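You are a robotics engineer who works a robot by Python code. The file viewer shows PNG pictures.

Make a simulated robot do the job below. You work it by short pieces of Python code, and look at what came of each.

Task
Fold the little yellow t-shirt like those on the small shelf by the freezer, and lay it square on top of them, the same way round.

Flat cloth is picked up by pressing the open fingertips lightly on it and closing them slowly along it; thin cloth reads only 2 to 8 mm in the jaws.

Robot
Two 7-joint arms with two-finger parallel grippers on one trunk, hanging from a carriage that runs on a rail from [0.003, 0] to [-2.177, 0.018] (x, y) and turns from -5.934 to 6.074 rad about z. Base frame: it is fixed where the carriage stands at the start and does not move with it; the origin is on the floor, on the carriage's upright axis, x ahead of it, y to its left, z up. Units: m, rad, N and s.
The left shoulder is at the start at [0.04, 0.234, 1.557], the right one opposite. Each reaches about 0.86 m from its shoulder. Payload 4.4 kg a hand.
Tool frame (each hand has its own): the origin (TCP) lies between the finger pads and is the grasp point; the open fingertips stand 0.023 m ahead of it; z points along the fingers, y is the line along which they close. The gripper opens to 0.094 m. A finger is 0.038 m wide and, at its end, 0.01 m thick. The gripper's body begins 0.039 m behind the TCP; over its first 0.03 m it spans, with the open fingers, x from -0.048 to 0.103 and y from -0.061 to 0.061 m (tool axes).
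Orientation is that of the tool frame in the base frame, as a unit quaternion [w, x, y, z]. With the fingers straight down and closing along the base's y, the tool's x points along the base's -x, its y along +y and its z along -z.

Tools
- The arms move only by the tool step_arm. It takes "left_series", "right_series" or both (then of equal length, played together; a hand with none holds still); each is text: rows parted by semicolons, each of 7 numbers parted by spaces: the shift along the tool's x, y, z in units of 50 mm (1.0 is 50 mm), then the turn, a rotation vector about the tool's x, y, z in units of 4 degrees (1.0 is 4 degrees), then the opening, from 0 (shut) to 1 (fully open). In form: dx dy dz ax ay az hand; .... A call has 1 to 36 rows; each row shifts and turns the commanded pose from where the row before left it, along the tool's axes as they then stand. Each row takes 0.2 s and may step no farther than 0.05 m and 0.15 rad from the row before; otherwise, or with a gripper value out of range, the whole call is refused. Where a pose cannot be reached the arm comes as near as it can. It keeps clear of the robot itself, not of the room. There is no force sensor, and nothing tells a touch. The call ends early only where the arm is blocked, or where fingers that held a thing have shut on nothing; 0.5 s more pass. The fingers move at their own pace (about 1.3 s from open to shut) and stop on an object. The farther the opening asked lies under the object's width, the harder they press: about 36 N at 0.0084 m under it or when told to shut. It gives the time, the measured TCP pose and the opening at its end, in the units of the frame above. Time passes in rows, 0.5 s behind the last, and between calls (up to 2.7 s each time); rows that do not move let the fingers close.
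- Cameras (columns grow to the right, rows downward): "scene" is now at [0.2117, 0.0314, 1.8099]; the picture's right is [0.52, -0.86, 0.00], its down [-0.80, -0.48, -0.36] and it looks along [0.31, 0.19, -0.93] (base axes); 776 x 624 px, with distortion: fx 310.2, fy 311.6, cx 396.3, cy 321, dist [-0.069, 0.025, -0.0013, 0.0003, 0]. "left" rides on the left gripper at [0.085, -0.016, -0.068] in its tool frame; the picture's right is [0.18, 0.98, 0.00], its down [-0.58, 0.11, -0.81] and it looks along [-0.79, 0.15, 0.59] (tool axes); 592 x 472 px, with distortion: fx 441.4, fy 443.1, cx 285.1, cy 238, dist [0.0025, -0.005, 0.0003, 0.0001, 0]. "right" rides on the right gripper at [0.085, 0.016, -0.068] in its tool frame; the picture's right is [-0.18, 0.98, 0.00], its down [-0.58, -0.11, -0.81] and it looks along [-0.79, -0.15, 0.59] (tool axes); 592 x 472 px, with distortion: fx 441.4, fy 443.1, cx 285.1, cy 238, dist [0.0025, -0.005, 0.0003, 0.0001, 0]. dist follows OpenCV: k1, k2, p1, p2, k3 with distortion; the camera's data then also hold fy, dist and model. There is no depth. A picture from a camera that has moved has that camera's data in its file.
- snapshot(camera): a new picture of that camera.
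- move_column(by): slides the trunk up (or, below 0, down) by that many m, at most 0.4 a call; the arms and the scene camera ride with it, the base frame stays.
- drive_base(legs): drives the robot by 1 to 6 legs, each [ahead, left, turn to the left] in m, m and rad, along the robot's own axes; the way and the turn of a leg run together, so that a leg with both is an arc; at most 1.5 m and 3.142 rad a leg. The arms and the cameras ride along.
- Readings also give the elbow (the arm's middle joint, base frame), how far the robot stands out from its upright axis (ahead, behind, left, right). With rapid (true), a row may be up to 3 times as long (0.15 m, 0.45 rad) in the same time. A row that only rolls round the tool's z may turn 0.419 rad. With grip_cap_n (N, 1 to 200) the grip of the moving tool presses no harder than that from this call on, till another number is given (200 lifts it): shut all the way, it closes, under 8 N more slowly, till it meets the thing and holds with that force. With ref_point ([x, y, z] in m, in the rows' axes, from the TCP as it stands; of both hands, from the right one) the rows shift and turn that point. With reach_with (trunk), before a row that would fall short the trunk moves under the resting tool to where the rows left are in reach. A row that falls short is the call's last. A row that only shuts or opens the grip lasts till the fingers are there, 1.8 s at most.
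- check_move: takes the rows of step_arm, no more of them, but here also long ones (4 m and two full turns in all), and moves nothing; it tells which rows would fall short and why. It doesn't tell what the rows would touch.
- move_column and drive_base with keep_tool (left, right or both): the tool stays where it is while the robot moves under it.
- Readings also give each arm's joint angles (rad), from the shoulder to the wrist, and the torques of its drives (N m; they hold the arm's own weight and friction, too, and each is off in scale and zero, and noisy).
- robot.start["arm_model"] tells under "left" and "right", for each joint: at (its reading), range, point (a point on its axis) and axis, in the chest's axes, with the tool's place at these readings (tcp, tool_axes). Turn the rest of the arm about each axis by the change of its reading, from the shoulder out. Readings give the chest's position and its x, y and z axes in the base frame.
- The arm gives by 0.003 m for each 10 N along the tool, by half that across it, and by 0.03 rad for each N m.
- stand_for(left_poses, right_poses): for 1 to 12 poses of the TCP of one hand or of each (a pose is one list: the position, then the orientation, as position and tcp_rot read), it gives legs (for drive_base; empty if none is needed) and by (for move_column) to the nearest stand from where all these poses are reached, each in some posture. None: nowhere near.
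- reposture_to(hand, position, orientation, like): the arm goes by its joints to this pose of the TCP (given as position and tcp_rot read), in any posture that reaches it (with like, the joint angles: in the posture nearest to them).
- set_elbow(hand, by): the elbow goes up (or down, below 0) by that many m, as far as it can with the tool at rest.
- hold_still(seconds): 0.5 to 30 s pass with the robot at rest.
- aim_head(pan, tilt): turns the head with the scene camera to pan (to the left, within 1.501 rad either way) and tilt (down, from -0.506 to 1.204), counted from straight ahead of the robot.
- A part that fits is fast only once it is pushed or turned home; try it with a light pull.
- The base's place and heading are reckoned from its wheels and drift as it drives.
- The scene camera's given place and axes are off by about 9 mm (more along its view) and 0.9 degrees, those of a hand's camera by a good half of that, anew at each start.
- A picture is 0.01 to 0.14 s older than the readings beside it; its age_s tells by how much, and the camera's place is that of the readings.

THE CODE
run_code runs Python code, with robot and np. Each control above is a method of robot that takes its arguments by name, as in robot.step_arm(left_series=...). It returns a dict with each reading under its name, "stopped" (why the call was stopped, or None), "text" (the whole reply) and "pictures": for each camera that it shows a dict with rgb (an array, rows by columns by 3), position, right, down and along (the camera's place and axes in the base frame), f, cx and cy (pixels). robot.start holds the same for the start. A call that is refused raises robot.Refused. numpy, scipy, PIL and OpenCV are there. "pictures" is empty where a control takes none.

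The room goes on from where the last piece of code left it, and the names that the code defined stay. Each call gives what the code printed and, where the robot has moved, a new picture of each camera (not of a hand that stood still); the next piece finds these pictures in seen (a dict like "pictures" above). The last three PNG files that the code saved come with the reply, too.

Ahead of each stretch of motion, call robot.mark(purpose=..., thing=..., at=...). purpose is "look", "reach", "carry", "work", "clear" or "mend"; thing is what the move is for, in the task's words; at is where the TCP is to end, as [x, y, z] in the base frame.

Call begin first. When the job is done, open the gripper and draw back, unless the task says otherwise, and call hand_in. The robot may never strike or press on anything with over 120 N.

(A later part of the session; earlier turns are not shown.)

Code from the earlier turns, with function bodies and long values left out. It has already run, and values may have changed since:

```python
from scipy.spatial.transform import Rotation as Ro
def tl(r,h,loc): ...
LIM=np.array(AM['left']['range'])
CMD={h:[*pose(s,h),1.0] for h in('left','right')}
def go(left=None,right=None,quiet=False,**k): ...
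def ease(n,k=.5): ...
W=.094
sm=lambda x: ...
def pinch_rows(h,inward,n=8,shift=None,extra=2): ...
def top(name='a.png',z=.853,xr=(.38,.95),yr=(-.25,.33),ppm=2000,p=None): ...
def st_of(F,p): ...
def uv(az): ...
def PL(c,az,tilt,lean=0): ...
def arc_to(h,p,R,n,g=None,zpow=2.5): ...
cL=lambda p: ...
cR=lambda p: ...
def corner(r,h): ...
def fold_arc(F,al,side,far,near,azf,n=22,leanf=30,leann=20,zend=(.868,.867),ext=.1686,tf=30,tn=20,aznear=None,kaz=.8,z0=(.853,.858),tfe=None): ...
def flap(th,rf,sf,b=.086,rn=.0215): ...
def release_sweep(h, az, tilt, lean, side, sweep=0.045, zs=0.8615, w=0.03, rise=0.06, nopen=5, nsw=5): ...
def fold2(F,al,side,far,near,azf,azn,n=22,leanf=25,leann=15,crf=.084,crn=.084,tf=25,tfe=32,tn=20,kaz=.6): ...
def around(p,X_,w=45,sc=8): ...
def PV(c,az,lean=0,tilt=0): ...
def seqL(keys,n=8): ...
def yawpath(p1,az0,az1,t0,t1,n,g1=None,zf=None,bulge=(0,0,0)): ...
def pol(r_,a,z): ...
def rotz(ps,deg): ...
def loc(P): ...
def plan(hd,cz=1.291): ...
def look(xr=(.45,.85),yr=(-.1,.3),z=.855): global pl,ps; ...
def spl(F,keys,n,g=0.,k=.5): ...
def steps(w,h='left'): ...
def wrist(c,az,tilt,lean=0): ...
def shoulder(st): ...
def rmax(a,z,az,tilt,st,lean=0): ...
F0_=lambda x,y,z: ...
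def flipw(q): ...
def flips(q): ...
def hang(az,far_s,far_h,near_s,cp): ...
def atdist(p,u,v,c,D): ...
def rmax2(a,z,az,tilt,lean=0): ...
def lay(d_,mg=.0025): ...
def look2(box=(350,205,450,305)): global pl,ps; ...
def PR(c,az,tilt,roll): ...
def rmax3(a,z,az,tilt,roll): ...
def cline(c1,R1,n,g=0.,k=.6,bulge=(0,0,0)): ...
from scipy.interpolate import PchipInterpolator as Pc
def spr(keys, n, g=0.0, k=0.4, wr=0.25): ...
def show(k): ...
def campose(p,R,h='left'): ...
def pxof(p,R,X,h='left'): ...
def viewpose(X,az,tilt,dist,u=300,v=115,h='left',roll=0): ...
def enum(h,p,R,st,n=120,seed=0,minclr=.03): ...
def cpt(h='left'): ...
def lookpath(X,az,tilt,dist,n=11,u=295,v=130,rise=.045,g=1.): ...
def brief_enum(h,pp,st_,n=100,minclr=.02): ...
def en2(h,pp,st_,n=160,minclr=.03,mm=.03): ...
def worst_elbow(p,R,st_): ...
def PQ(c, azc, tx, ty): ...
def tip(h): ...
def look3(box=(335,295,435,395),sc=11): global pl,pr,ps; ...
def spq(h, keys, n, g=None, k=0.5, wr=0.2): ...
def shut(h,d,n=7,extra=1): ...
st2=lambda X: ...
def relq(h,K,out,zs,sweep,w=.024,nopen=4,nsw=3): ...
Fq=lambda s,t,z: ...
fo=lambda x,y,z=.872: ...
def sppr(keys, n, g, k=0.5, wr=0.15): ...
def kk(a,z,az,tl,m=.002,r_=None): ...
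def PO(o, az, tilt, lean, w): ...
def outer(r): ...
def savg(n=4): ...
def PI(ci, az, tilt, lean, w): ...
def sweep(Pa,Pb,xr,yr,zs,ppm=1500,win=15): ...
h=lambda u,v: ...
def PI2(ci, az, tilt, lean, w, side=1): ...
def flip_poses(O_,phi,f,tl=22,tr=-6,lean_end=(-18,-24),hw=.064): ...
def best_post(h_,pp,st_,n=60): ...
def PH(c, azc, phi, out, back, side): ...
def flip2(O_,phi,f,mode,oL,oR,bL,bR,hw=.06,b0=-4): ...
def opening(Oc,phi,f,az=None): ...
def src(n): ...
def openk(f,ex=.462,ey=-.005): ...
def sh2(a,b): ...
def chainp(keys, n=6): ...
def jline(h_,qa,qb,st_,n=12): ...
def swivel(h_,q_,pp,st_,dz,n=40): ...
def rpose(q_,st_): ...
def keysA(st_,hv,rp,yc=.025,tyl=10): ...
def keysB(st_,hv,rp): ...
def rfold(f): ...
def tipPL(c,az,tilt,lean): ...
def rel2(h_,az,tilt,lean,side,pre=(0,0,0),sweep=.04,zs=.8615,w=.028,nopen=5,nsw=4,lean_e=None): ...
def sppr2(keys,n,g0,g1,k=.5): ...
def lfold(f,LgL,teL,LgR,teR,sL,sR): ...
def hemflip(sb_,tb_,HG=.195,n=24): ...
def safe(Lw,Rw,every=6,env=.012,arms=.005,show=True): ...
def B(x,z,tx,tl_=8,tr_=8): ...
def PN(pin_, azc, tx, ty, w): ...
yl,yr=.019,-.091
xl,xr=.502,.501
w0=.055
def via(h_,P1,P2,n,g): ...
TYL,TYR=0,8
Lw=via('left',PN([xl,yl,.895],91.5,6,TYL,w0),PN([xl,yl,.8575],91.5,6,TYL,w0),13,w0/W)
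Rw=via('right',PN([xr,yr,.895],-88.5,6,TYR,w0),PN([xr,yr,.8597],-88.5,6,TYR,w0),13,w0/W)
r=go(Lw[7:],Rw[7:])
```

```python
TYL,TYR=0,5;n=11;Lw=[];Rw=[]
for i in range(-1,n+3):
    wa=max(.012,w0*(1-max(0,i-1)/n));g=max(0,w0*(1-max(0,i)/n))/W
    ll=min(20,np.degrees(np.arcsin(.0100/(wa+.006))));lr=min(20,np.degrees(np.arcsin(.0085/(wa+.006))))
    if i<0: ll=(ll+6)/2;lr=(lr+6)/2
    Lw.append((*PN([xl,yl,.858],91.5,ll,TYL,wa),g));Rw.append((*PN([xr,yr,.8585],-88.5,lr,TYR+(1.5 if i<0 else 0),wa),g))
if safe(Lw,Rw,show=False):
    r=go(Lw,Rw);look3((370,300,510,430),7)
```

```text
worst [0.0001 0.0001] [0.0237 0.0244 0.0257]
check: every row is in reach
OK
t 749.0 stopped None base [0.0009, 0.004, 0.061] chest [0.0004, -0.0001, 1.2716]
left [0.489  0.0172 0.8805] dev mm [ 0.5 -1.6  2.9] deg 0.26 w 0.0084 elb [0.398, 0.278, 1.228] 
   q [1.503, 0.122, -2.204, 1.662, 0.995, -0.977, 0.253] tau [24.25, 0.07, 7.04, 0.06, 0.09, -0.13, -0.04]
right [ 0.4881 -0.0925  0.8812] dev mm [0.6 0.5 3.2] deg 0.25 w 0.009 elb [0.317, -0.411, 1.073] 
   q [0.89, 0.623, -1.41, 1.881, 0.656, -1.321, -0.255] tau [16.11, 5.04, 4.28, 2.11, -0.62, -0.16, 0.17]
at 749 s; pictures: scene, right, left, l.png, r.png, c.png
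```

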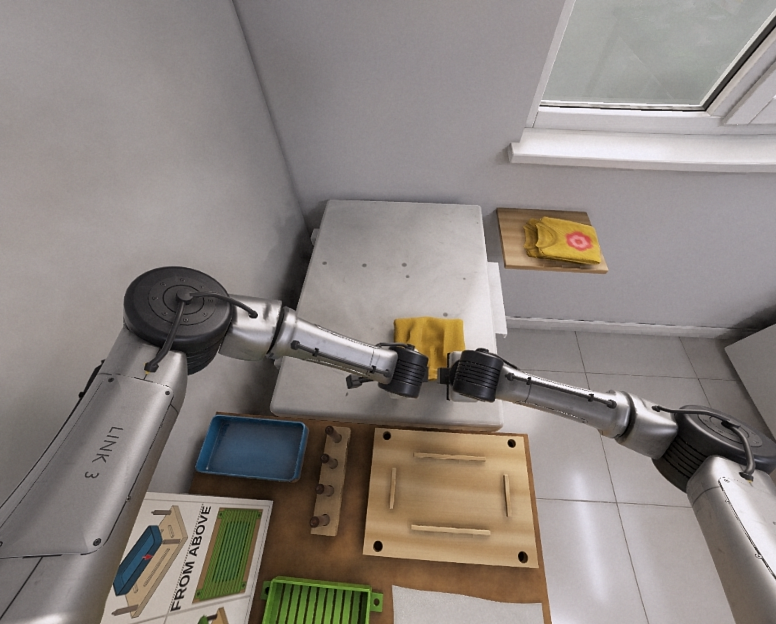

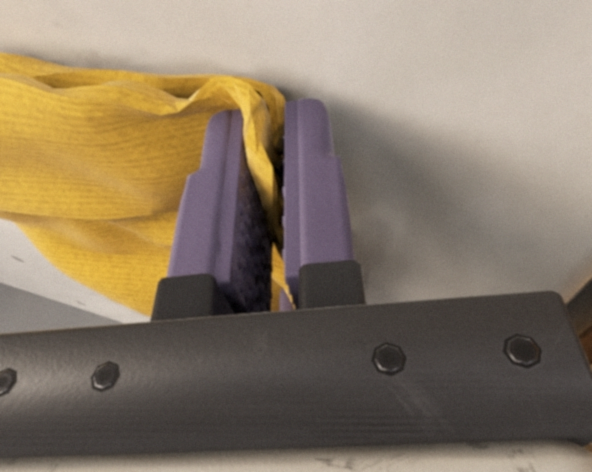

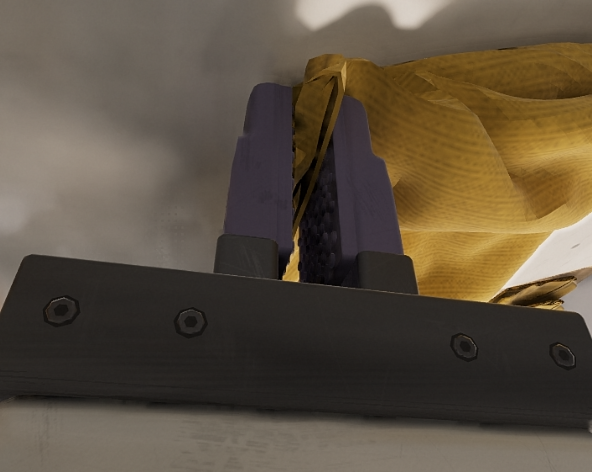

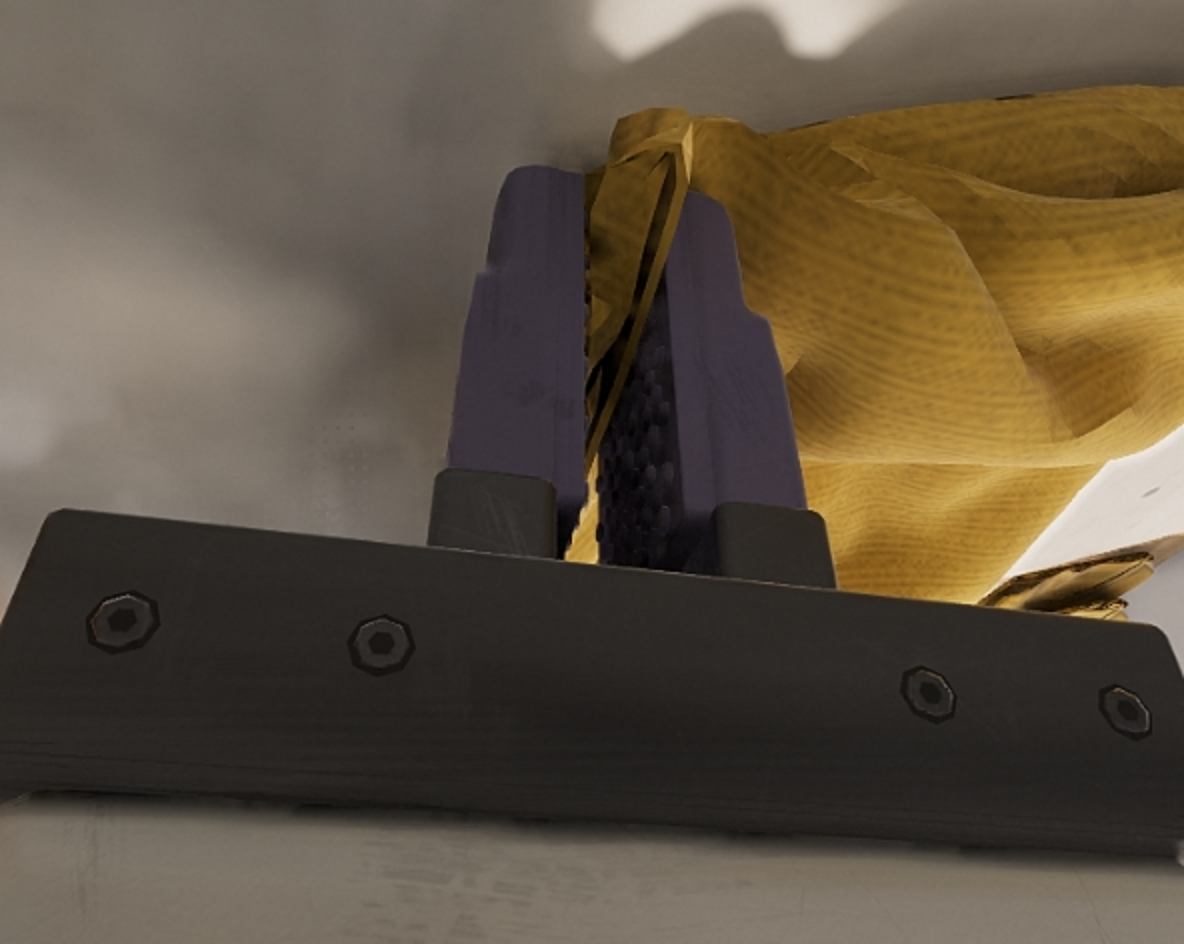

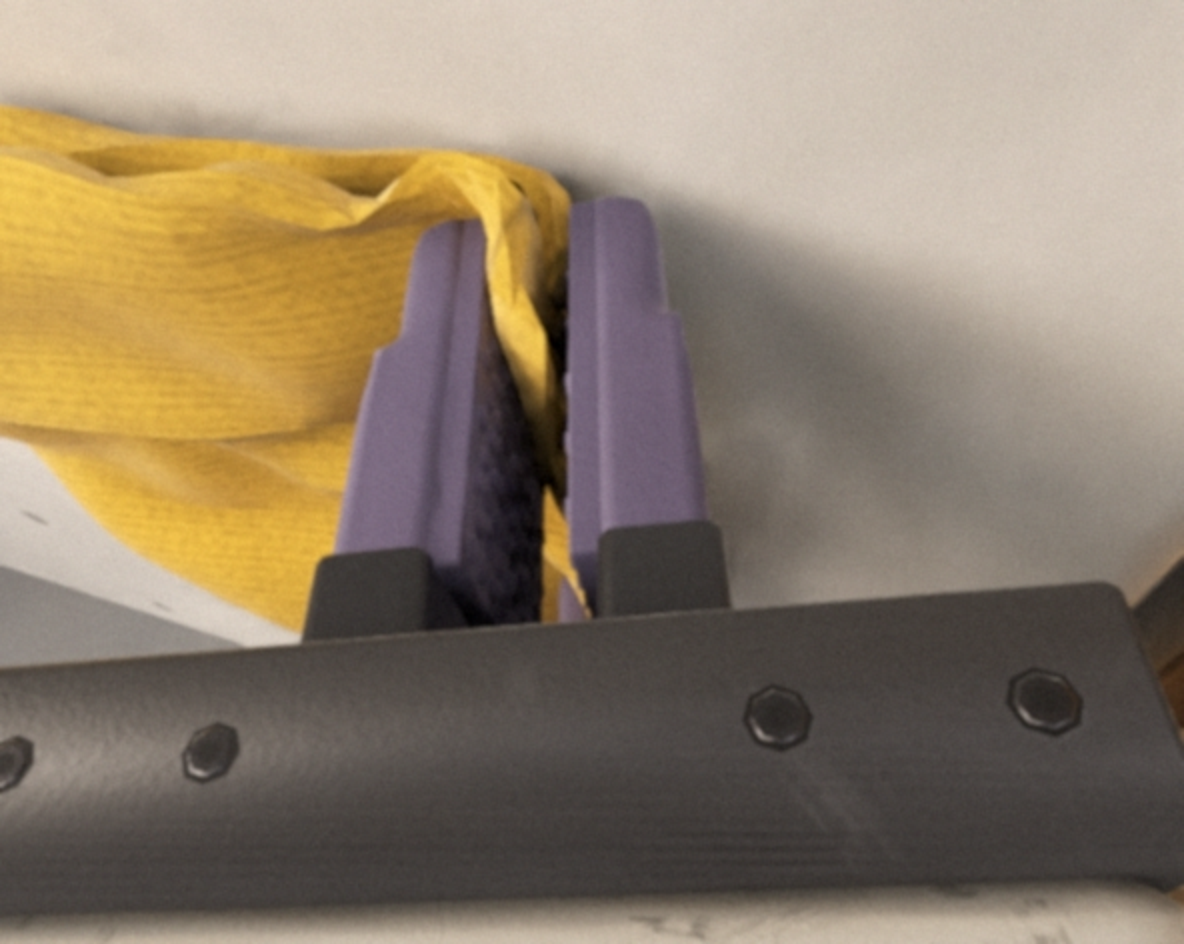

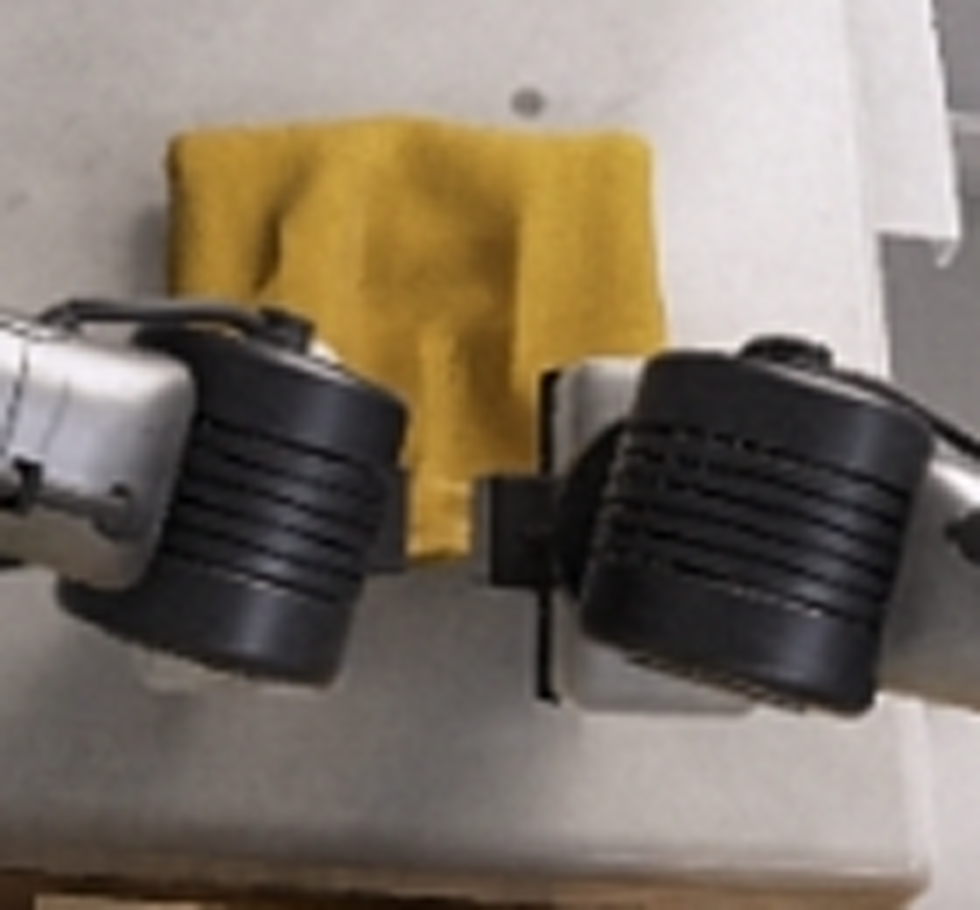

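```python
cl0=CMD['left'][0]+CMD['left'][1][:,2]*.023;cr0=CMD['right'][0]+CMD['right'][1][:,2]*.023;print(cl0,cr0)
def two(keys,n,k=.5,g=0.):
    K=np.array(keys,float);d=np.r_[0,np.cumsum([max(np.hypot(*(K[i+1,:2]-K[i,:2])),.0026*abs(K[i+1,2]-K[i,2]),1e-4) for i in range(len(K)-1)])];F=Pc(d/d[-1],K);L=[];R=[]
    for f in ease(n,k):
        x,z,tx,tl_,tr_=F(f);L.append((*PQ([x,cl0[1],z],91.5,tx,-tl_),g));R.append((*PQ([x+cr0[0]-cl0[0],cr0[1],z],-88.5,tx,tr_),g))
    return L,R
LU,RU=two([(cl0[0],cl0[2],20,0,5),(.497,.88,19,2,5),(.495,.92,15,4,5),(.478,.97,8,5,5),(.45,1.003,2,5,5),(.428,1.014,0,5,5)],20)
if safe(LU,RU,every=5):
    robot.mark(purpose='work',thing='folded yellow t-shirt (turn it over, print up)',at=[.565,.019,.905])
    r=go(LU[:7],RU[:7]);look3((370,290,510,430),7)
```

```text
[0.4964 0.0188 0.8559] [ 0.4954 -0.0911  0.8564]
0       err 0.000 0.000 arms 0.029 L table 0.032 R table 0.031 elb [0.4  0.28 1.23] [ 0.32 -0.41  1.07] [ 1.5  0.1 -2.2  1.7  1.  -1.   0.2] [ 0.9  0.6 -1.4  1.9  0.7 -1.3 -0.3]
5       err 0.000 0.000 arms 0.038 L table 0.062 R table 0.061 elb [0.4  0.3  1.26] [ 0.33 -0.41  1.09] [ 1.6  0.2 -2.2  1.7  1.1 -1.   0.2] [ 1.   0.6 -1.4  1.9  0.8 -1.4 -0.3]
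10      err 0.000 0.000 arms 0.040 L wall 0.058 R table 0.110 elb [0.39 0.32 1.29] [ 0.34 -0.42  1.12] [ 1.7  0.2 -2.1  1.8  1.4 -1.   0. ] [ 1.   0.6 -1.3  2.   1.  -1.5 -0.3]
15      err 0.000 0.000 arms 0.040 L wall 0.046 R table 0.126 elb [0.39 0.33 1.32] [ 0.35 -0.42  1.13] [ 1.7  0.3 -2.   1.9  1.6 -1.1 -0. ] [ 1.1  0.6 -1.2  2.1  1.2 -1.7 -0.2]
19      err 0.000 0.000 arms 0.042 L wall 0.042 R table 0.128 elb [0.38 0.33 1.33] [ 0.35 -0.42  1.14] [ 1.8  0.3 -2.   1.9  1.6 -1.1 -0. ] [ 1.1  0.7 -1.2  2.1  1.3 -1.7 -0.2]
worst [0.0002 0.0002] [0.0291 0.0316 0.0306]
check: every row is in reach
OK
t 751.0 stopped None base [0.0009, 0.004, 0.061] chest [-0.0002, -0.0, 1.2721]
left [0.4887 0.02   0.9363] dev mm [-0.6 -0.3  0.6] deg 0.19 w 0.0067 elb [0.3959, 0.302, 1.267] 
   q [1.602, 0.19, -2.142, 1.742, 1.169, -0.949, 0.148] tau [28.18, -0.33, 10.22, -0.39, -0.2, 0.12, -0.11]
right [ 0.4877 -0.0928  0.9363] dev mm [-0.6  0.2  0.7] deg 0.18 w 0.0076 elb [0.332, -0.414, 1.098] 
   q [0.972, 0.635, -1.353, 1.944, 0.827, -1.442, -0.276] tau [18.81, 4.23, 5.83, 3.21, -0.82, 0.1, 0.2]
at 752 s; pictures: scene, right, left, l.png, r.png, c.png
```

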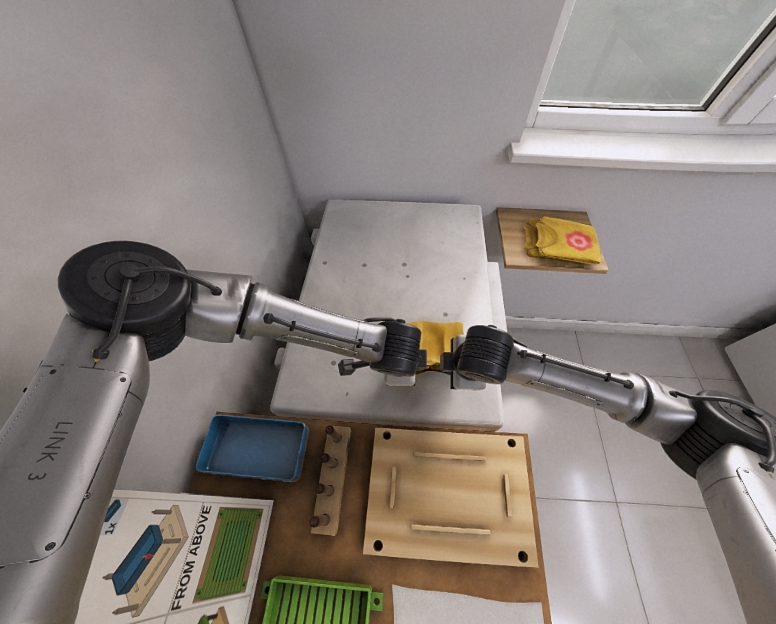

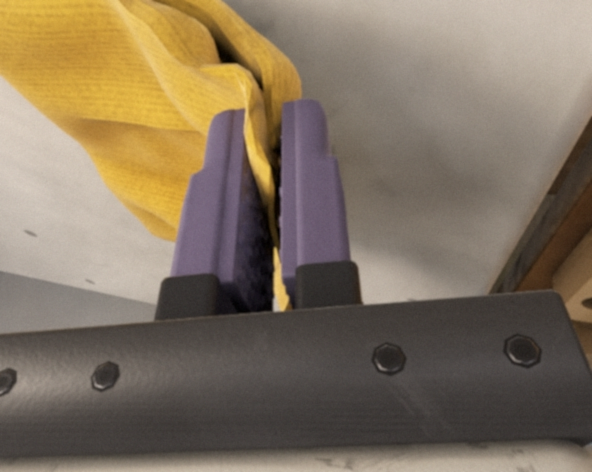

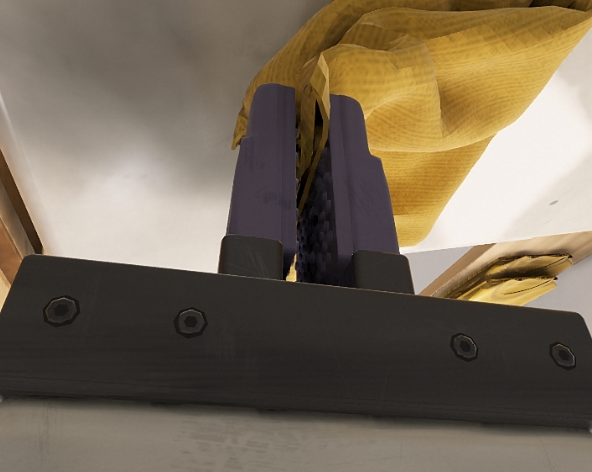

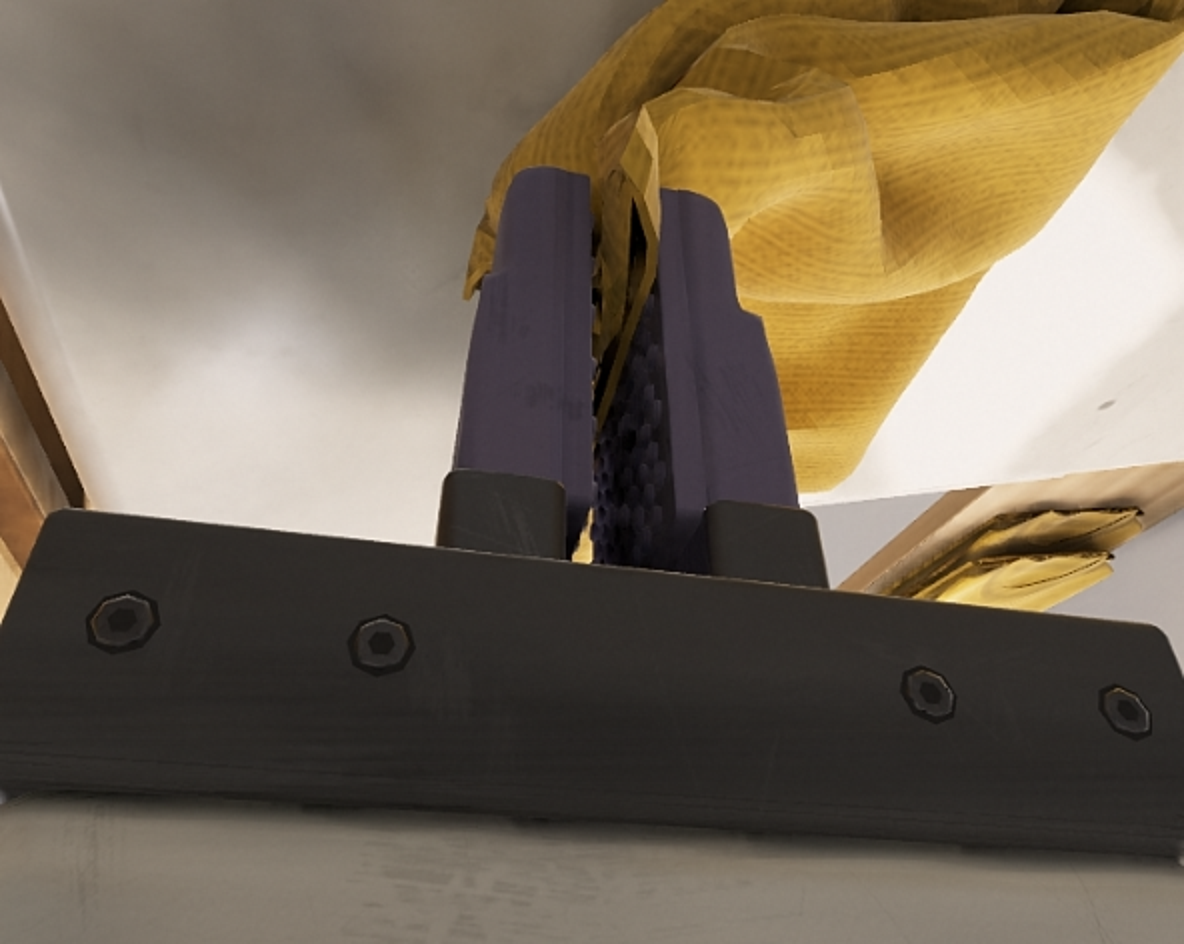

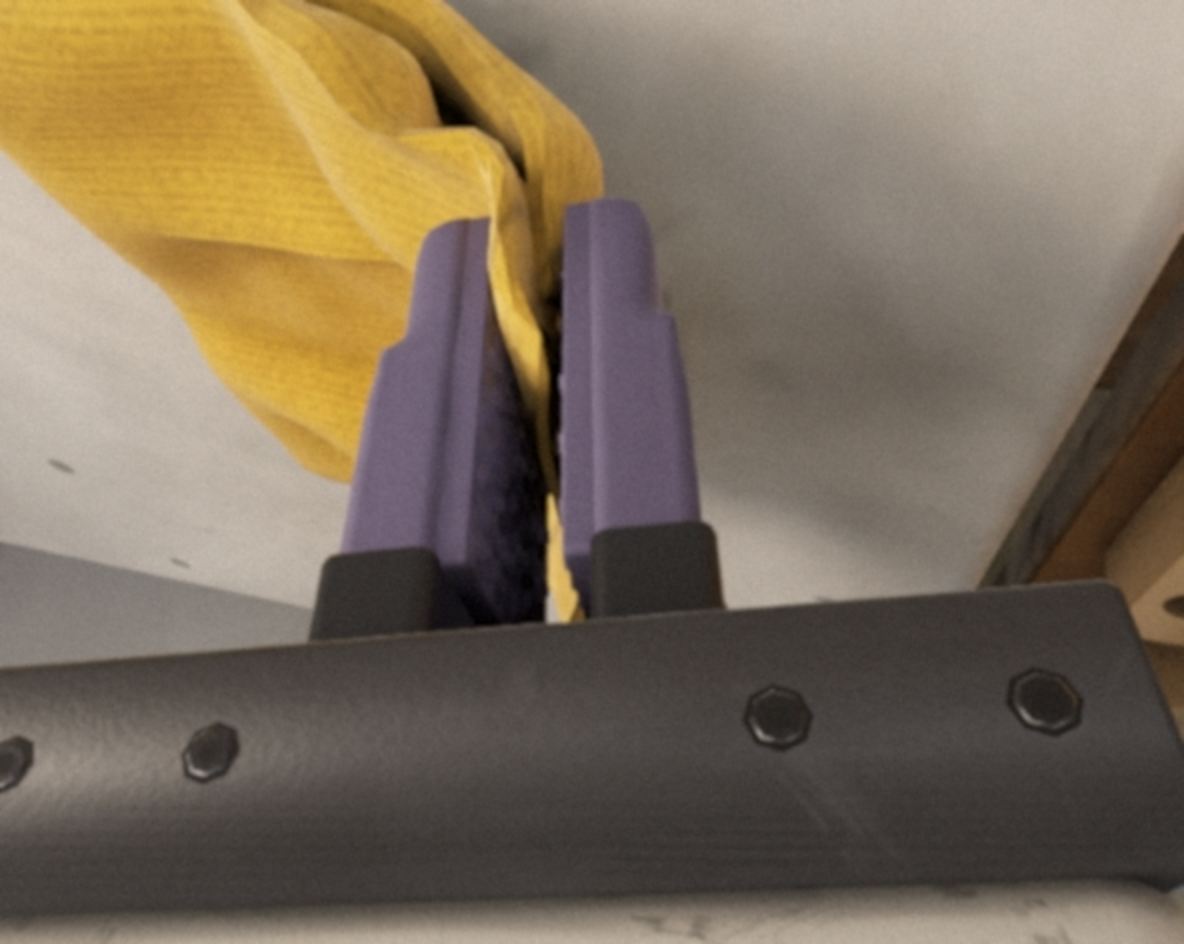

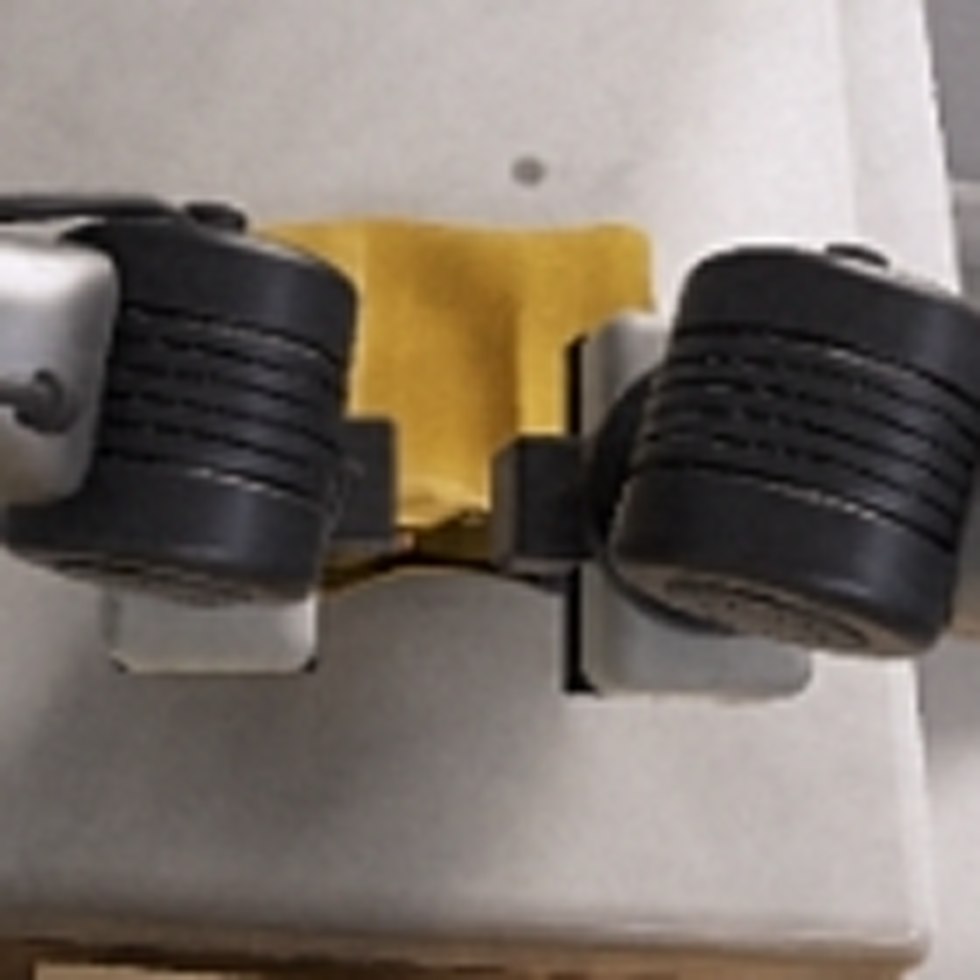

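```python
r=go(LU[7:],RU[7:]);look3((360,320,520,460),6)
```

```text
t 755.4 stopped None base [0.0009, 0.004, 0.061] chest [-0.0001, 0.0001, 1.272]
left [0.428  0.0206 1.0373] dev mm [ 0.  -0.2  0.4] deg 0.21 w 0.0067 elb [0.386, 0.334, 1.325] 
   q [1.749, 0.283, -1.988, 1.916, 1.62, -1.08, -0.014] tau [27.06, 0.45, 11.84, -0.82, 0.1, -0.09, -0.04]
right [ 0.4268 -0.0927  1.0366] dev mm [-0.2  0.4 -0.3] deg 0.19 w 0.0073 elb [0.349, -0.418, 1.134] 
   q [1.087, 0.649, -1.223, 2.115, 1.271, -1.71, -0.175] tau [18.67, 3.65, 6.05, 1.96, -0.42, -0.07, 0.14]
at 756 s; pictures: scene, right, left, l.png, r.png, c.png
```

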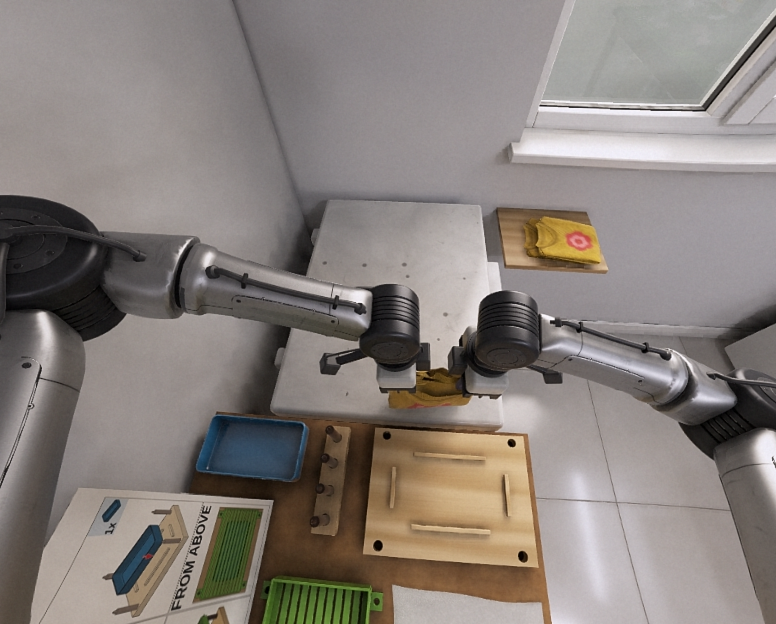

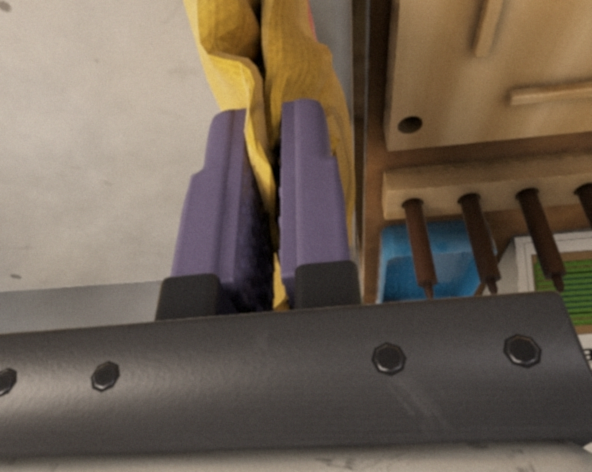

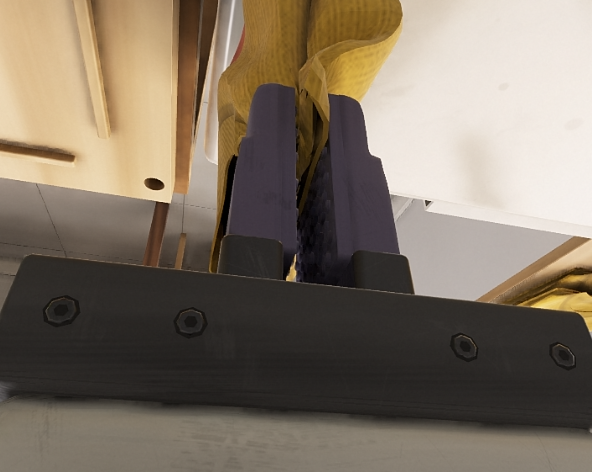

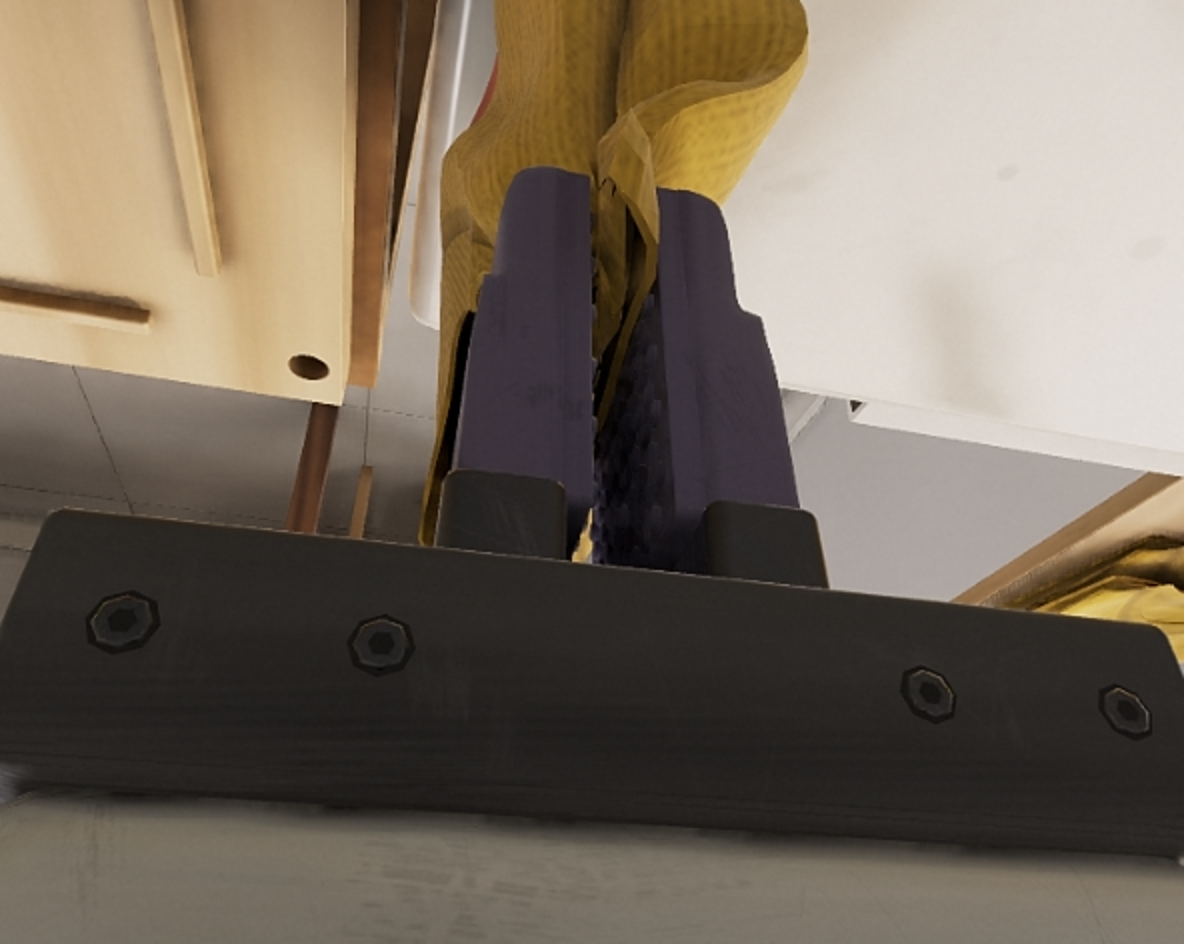

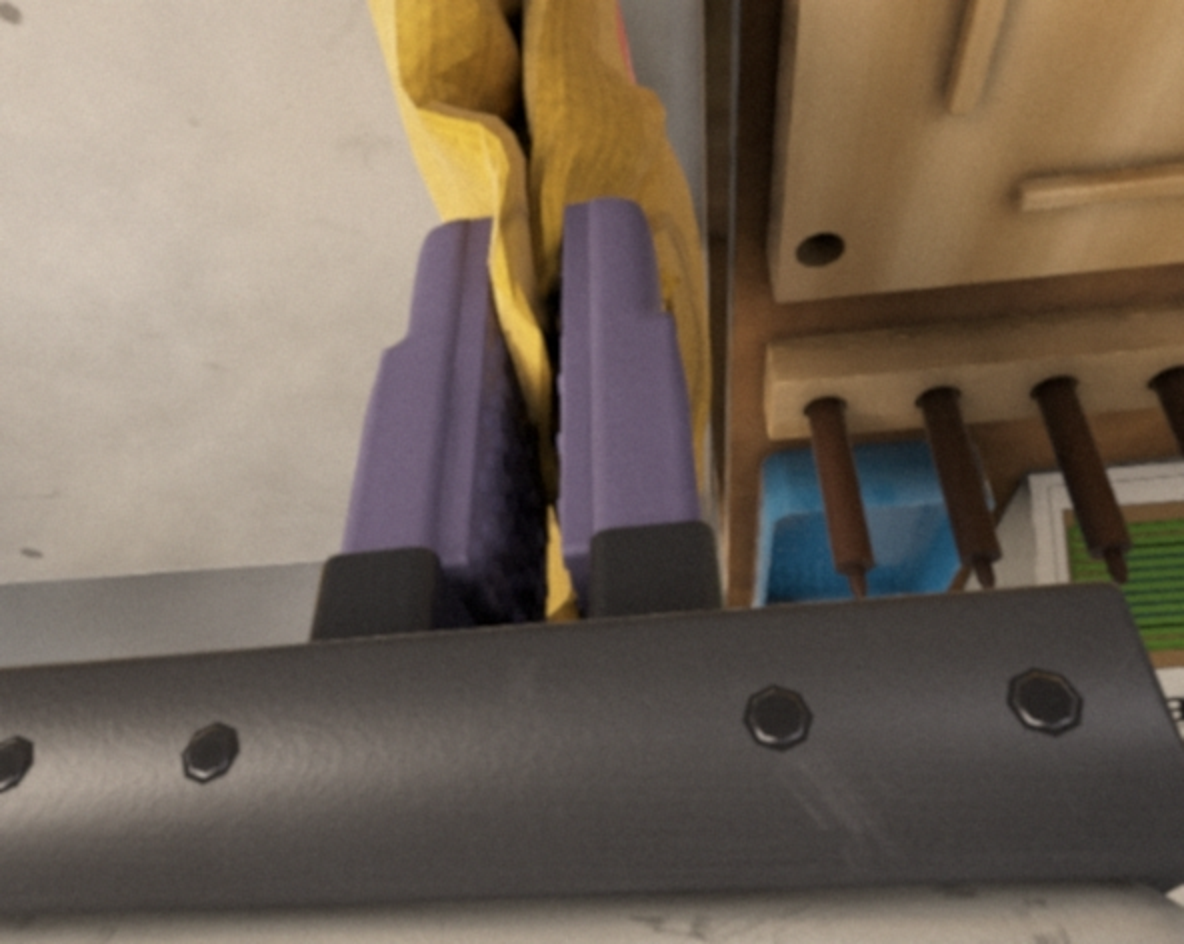

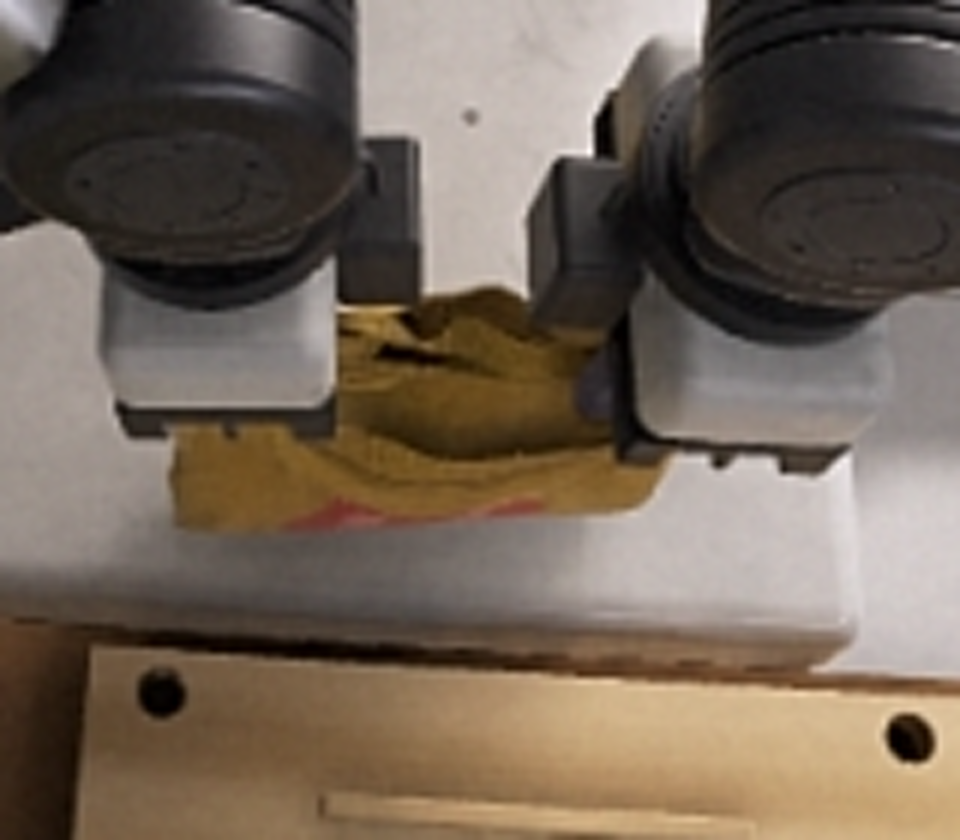

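```python
LD,RD=two([(.428,1.014,0,5,5),(.452,1.003,-3,5,5),(.495,.975,-11,5,6),(.540,.932,-19,5,6),(.568,.897,-24,5,6),(.583,.877,-25,5,6)],22)
if safe(LD,RD,every=5):
    r=go(LD,RD);look3((360,280,520,430),6)
```

```text
0       err 0.000 0.000 arms 0.041 L wall 0.042 R table 0.128 elb [0.39 0.33 1.32] [ 0.35 -0.42  1.13] [ 1.7  0.3 -2.   1.9  1.6 -1.1 -0. ] [ 1.1  0.7 -1.2  2.1  1.3 -1.7 -0.2]
5       err 0.000 0.000 arms 0.035 L wall 0.052 R table 0.131 elb [0.39 0.32 1.3 ] [ 0.36 -0.4   1.13] [ 1.7  0.2 -2.   1.7  1.8 -1.1 -0.3] [ 1.1  0.6 -1.2  1.9  1.3 -1.7 -0.3]
10      err 0.000 0.000 arms 0.027 L wall 0.083 R table 0.144 elb [0.4  0.29 1.25] [ 0.37 -0.37  1.12] [ 1.5  0.2 -1.9  1.3  1.9 -1.3 -0.5] [ 1.1  0.5 -1.2  1.6  1.4 -1.7 -0.5]
15      err 0.000 0.000 arms 0.018 L lid 0.101 R lid 0.101 elb [0.39 0.24 1.2 ] [ 0.38 -0.33  1.11] [ 1.4  0.  -1.9  0.9  2.  -1.4 -0.8] [ 1.1  0.4 -1.3  1.2  1.5 -1.7 -0.8]
20      err 0.000 0.000 arms 0.012 L lid 0.065 R lid 0.065 elb [0.38 0.16 1.16] [ 0.39 -0.29  1.11] [ 1.3 -0.2 -1.9  0.4  2.  -1.6 -1.1] [ 1.1  0.3 -1.3  0.9  1.5 -1.7 -0.9]
21      err 0.002 0.000 arms 0.011 L lid 0.061 R lid 0.060 elb [0.36 0.13 1.15] [ 0.39 -0.28  1.11] [ 1.2 -0.3 -1.9  0.2  2.  -1.6 -1.2] [ 1.1  0.3 -1.3  0.9  1.5 -1.7 -1. ]
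worst [0.0017 0.0002] [0.0113 0.042  0.0601]
check: every row is in reach
OK
t 761.4 stopped None base [0.0009, 0.004, 0.061] chest [0.0001, -0.0001, 1.2704]
left [0.5924 0.0206 0.8988] dev mm [-0.3 -0.2  1. ] deg 0.08 w 0.0062 elb [0.362, 0.12, 1.149] 
   q [1.237, -0.288, -1.822, 0.126, 1.918, -1.614, -1.199] tau [31.5, -2.5, 2.12, -1.41, 0.09, -0.51, -0.06]
right [ 0.5918 -0.093   0.8982] dev mm [0.1 0.4 0.5] deg 0.26 w 0.0073 elb [0.389, -0.281, 1.11] 
   q [1.096, 0.264, -1.269, 0.892, 1.459, -1.695, -0.948] tau [24.51, 3.13, 4.27, 3.17, -0.19, -0.43, 0.21]
at 762 s; pictures: scene, right, left, l.png, r.png, c.png
```

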